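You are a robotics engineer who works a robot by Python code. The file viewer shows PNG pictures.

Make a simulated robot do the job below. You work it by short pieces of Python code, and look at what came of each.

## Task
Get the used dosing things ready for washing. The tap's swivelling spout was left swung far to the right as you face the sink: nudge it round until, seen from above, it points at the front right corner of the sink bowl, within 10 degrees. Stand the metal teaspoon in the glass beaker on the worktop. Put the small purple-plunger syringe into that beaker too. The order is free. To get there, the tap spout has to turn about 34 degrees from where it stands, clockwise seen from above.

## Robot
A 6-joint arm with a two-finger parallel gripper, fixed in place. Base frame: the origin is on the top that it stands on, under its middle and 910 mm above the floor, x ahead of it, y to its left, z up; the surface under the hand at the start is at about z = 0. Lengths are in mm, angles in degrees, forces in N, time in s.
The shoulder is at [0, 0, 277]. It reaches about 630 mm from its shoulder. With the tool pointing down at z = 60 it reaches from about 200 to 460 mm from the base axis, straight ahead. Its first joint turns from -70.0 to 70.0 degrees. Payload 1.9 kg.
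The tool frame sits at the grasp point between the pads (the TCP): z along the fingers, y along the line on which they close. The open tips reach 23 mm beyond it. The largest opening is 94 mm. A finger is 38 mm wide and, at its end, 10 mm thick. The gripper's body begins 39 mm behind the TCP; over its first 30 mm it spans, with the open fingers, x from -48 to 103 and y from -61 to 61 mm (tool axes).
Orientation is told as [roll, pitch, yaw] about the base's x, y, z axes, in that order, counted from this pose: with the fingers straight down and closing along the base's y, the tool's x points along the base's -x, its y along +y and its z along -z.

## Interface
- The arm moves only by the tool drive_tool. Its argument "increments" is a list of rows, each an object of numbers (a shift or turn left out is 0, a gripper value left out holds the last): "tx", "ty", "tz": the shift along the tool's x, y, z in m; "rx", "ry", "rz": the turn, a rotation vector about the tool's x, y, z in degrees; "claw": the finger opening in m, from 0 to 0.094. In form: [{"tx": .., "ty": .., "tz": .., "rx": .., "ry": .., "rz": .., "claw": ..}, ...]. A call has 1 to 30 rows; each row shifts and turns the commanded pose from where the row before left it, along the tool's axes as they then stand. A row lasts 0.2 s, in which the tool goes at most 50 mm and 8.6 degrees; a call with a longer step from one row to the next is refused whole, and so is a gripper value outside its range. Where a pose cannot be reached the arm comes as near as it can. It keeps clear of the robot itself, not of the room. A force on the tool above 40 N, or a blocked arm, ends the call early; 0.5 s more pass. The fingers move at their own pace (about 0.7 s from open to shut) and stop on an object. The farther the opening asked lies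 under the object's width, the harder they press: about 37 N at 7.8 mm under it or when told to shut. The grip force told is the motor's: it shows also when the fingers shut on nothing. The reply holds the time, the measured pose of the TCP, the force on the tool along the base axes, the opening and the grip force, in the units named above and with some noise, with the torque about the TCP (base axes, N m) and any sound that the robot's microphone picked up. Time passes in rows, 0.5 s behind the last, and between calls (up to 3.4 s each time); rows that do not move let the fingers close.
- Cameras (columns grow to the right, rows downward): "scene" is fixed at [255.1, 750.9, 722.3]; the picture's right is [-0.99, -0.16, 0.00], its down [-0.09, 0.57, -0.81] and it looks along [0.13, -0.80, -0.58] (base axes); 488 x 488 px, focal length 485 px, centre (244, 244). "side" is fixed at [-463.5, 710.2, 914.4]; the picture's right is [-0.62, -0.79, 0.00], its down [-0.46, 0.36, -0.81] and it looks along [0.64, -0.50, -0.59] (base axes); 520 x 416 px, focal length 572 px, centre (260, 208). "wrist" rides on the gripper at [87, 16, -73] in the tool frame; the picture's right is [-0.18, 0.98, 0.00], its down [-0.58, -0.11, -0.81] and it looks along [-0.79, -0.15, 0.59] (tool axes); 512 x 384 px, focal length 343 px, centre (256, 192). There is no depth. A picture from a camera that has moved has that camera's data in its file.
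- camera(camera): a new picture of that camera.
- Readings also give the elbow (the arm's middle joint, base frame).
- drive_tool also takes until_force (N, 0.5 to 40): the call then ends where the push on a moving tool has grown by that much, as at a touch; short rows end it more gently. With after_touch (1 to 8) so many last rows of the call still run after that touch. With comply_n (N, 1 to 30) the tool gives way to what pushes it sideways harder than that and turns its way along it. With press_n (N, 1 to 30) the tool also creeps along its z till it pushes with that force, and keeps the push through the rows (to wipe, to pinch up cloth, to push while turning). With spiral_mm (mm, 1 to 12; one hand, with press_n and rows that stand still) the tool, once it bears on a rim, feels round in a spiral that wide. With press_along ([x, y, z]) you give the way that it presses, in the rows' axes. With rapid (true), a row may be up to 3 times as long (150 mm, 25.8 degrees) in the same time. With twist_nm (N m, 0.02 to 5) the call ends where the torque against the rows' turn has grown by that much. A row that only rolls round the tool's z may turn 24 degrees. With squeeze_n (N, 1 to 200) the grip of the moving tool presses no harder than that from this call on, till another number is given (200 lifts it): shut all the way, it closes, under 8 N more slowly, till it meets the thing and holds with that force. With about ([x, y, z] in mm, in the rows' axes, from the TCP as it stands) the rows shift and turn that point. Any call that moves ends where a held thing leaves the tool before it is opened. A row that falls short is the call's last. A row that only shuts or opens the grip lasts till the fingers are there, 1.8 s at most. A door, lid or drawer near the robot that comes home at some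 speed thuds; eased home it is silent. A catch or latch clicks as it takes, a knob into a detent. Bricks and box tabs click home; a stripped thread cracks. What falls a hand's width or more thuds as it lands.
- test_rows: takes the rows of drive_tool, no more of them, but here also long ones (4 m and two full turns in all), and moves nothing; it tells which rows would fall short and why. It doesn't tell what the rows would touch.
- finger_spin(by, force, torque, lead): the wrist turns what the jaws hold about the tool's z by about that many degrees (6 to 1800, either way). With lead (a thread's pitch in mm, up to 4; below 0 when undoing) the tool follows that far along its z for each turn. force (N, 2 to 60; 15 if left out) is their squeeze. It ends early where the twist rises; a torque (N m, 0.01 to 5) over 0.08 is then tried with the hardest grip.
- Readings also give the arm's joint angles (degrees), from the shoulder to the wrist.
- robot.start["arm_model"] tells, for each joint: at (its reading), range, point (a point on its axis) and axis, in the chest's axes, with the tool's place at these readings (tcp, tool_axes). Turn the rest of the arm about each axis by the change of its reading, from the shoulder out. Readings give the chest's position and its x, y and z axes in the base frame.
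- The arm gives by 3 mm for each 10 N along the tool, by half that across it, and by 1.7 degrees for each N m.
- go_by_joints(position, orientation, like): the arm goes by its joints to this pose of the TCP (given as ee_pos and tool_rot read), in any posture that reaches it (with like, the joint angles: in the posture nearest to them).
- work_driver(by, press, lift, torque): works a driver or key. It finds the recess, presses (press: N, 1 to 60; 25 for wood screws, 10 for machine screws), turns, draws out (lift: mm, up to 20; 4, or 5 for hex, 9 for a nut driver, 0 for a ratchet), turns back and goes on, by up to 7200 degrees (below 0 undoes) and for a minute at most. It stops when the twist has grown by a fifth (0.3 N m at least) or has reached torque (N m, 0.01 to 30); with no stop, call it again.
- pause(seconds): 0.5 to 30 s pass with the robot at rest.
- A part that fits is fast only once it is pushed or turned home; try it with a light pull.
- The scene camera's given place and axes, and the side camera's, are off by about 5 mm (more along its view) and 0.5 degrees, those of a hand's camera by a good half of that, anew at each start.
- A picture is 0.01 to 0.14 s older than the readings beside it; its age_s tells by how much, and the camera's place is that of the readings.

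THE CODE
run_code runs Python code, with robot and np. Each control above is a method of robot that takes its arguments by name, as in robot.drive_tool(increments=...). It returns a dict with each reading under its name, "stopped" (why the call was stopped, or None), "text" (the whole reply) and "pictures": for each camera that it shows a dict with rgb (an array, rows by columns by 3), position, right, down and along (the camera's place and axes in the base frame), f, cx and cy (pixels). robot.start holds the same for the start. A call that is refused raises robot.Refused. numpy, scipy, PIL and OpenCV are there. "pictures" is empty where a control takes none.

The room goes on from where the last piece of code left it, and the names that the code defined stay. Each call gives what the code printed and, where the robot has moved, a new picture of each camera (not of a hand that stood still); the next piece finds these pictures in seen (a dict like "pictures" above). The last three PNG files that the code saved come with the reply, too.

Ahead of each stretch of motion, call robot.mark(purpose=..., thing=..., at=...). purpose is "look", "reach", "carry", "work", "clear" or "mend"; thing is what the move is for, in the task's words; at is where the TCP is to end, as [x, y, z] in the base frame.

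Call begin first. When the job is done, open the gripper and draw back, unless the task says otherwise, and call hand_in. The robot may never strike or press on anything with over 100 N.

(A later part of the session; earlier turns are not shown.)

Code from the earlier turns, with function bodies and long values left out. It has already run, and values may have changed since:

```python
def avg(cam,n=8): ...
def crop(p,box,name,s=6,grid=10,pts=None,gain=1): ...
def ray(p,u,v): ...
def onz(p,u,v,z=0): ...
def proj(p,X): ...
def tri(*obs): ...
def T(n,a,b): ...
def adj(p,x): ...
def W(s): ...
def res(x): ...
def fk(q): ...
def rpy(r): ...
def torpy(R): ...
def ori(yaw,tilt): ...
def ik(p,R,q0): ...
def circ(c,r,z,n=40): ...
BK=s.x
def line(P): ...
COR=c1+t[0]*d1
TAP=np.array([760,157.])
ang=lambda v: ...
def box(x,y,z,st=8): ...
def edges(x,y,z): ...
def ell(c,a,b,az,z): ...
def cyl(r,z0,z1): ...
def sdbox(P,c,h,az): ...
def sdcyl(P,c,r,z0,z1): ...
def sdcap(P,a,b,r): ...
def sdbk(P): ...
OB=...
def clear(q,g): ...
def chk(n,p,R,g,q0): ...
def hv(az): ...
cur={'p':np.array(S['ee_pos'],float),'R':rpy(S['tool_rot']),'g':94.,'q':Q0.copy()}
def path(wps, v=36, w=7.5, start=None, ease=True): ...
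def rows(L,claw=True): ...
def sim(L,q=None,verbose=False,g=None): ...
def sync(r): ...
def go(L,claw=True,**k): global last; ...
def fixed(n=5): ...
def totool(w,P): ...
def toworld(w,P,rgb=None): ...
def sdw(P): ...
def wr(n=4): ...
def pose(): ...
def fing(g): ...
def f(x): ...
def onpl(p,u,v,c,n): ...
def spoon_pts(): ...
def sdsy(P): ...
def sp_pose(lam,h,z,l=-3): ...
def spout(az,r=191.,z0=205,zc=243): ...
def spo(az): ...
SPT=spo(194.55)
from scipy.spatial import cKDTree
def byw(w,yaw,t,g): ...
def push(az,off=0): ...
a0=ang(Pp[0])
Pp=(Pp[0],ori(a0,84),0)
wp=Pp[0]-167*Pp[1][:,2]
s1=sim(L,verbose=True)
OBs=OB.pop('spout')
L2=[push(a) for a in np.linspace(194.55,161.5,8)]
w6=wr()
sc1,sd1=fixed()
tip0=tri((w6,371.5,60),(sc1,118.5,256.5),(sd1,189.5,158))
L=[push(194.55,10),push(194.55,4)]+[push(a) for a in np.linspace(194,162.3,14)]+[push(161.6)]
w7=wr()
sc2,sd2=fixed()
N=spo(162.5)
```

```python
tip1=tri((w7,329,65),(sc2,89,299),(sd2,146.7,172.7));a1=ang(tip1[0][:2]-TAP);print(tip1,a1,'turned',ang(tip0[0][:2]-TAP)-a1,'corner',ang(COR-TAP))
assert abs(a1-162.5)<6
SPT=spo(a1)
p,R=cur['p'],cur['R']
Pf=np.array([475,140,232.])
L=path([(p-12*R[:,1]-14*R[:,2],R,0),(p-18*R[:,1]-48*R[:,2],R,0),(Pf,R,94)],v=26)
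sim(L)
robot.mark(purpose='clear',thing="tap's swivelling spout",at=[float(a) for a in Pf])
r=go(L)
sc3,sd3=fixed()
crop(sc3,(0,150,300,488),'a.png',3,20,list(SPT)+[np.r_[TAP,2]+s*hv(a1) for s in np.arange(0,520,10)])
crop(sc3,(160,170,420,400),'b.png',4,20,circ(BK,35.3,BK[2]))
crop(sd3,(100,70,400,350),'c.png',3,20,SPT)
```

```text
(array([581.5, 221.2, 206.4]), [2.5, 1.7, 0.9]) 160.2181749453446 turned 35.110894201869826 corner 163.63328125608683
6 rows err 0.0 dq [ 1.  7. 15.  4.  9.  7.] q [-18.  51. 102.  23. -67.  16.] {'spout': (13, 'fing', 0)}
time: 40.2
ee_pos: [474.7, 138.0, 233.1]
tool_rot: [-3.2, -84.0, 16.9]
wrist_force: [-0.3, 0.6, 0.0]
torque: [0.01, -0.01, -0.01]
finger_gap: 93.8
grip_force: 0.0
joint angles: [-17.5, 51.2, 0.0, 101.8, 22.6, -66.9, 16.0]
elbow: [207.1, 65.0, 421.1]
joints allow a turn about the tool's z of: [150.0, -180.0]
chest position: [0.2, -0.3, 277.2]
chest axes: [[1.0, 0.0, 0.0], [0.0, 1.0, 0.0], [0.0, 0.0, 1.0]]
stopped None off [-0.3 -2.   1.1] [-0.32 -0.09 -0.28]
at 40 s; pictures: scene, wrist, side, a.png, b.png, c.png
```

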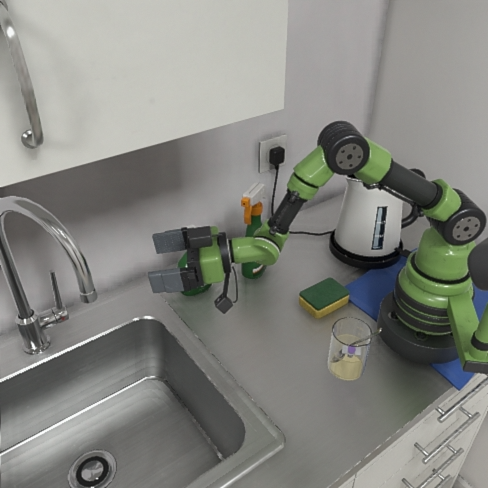

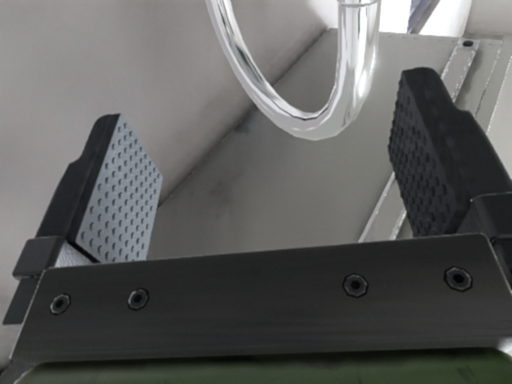

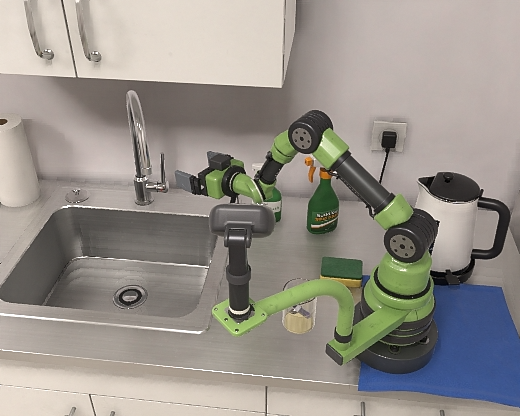

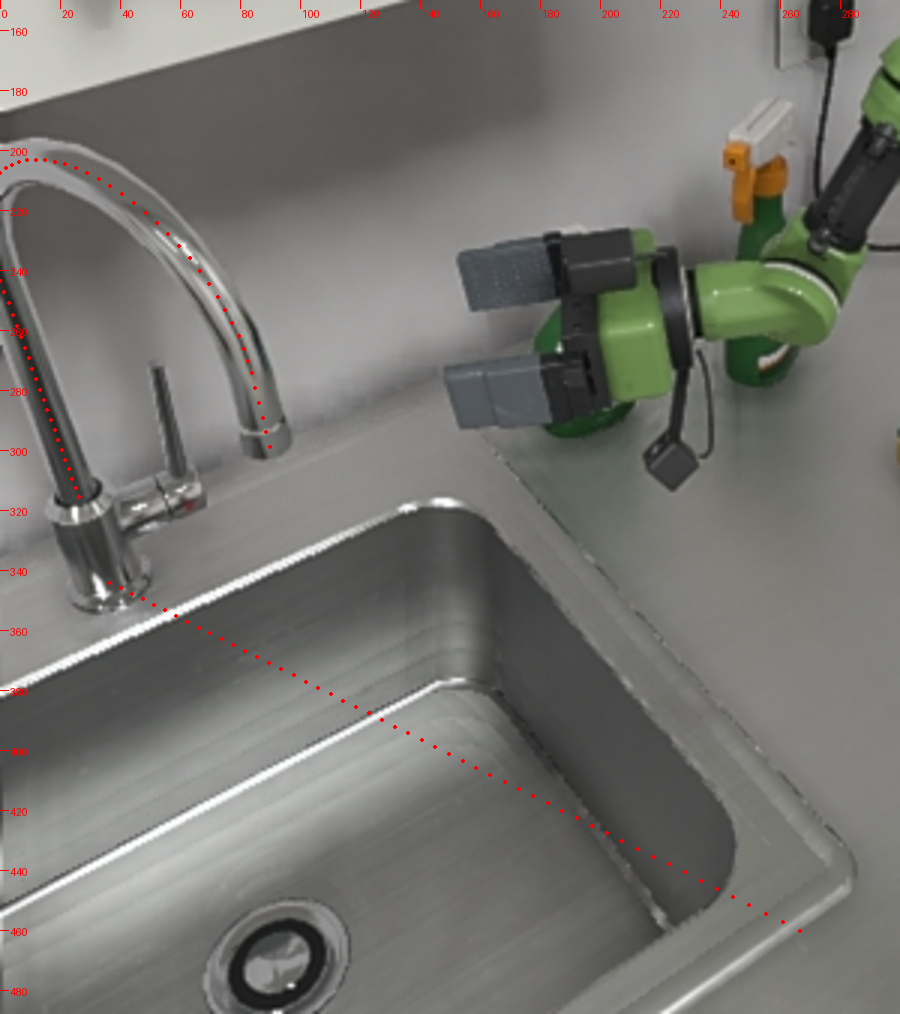

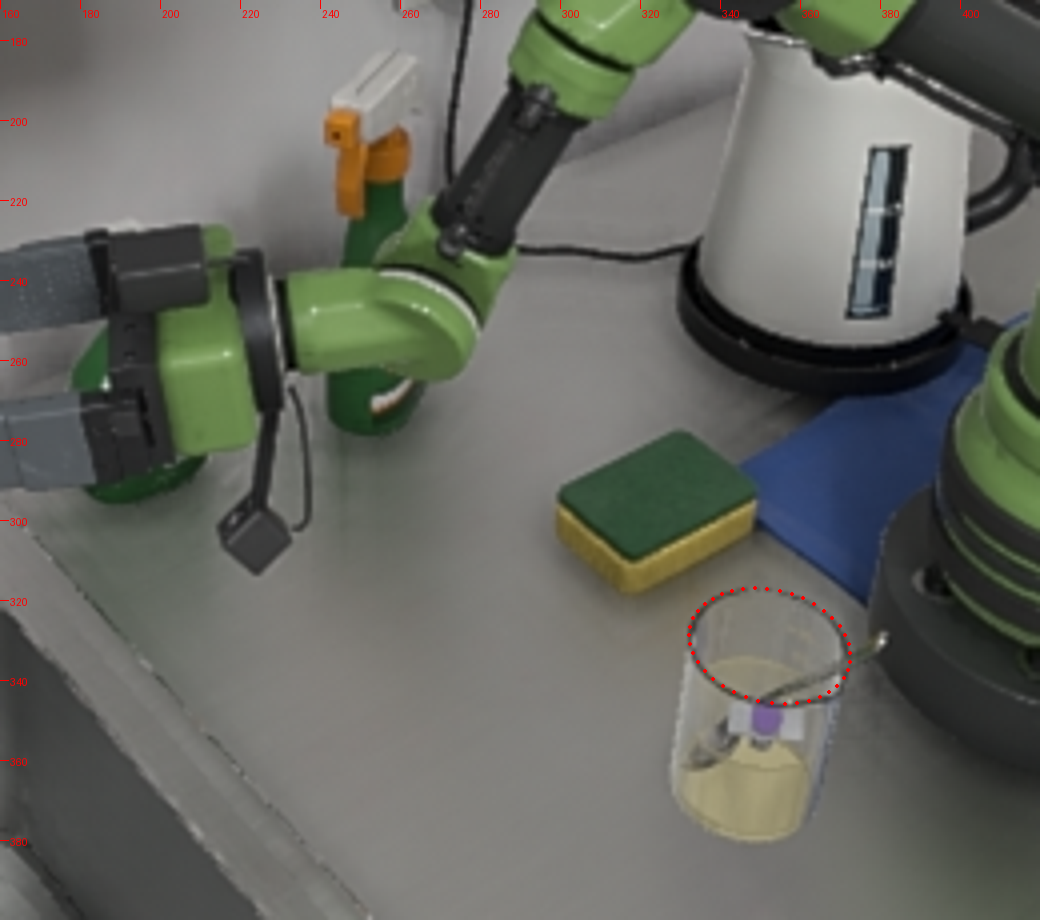

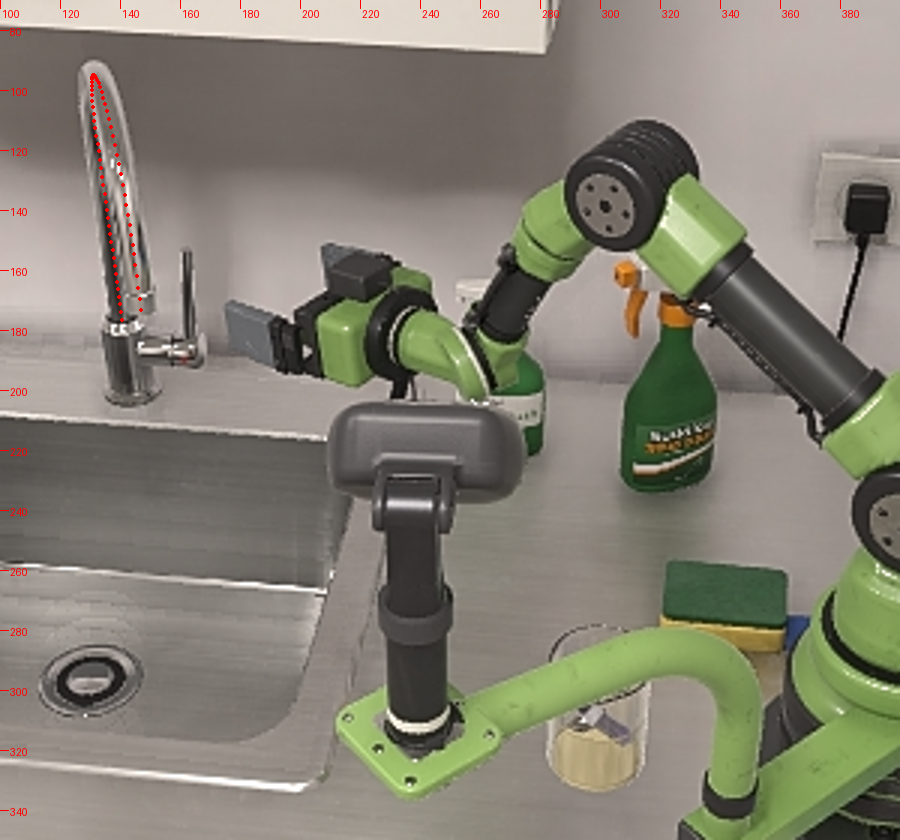

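Request:
hand_in()

```text
Handed in.
```

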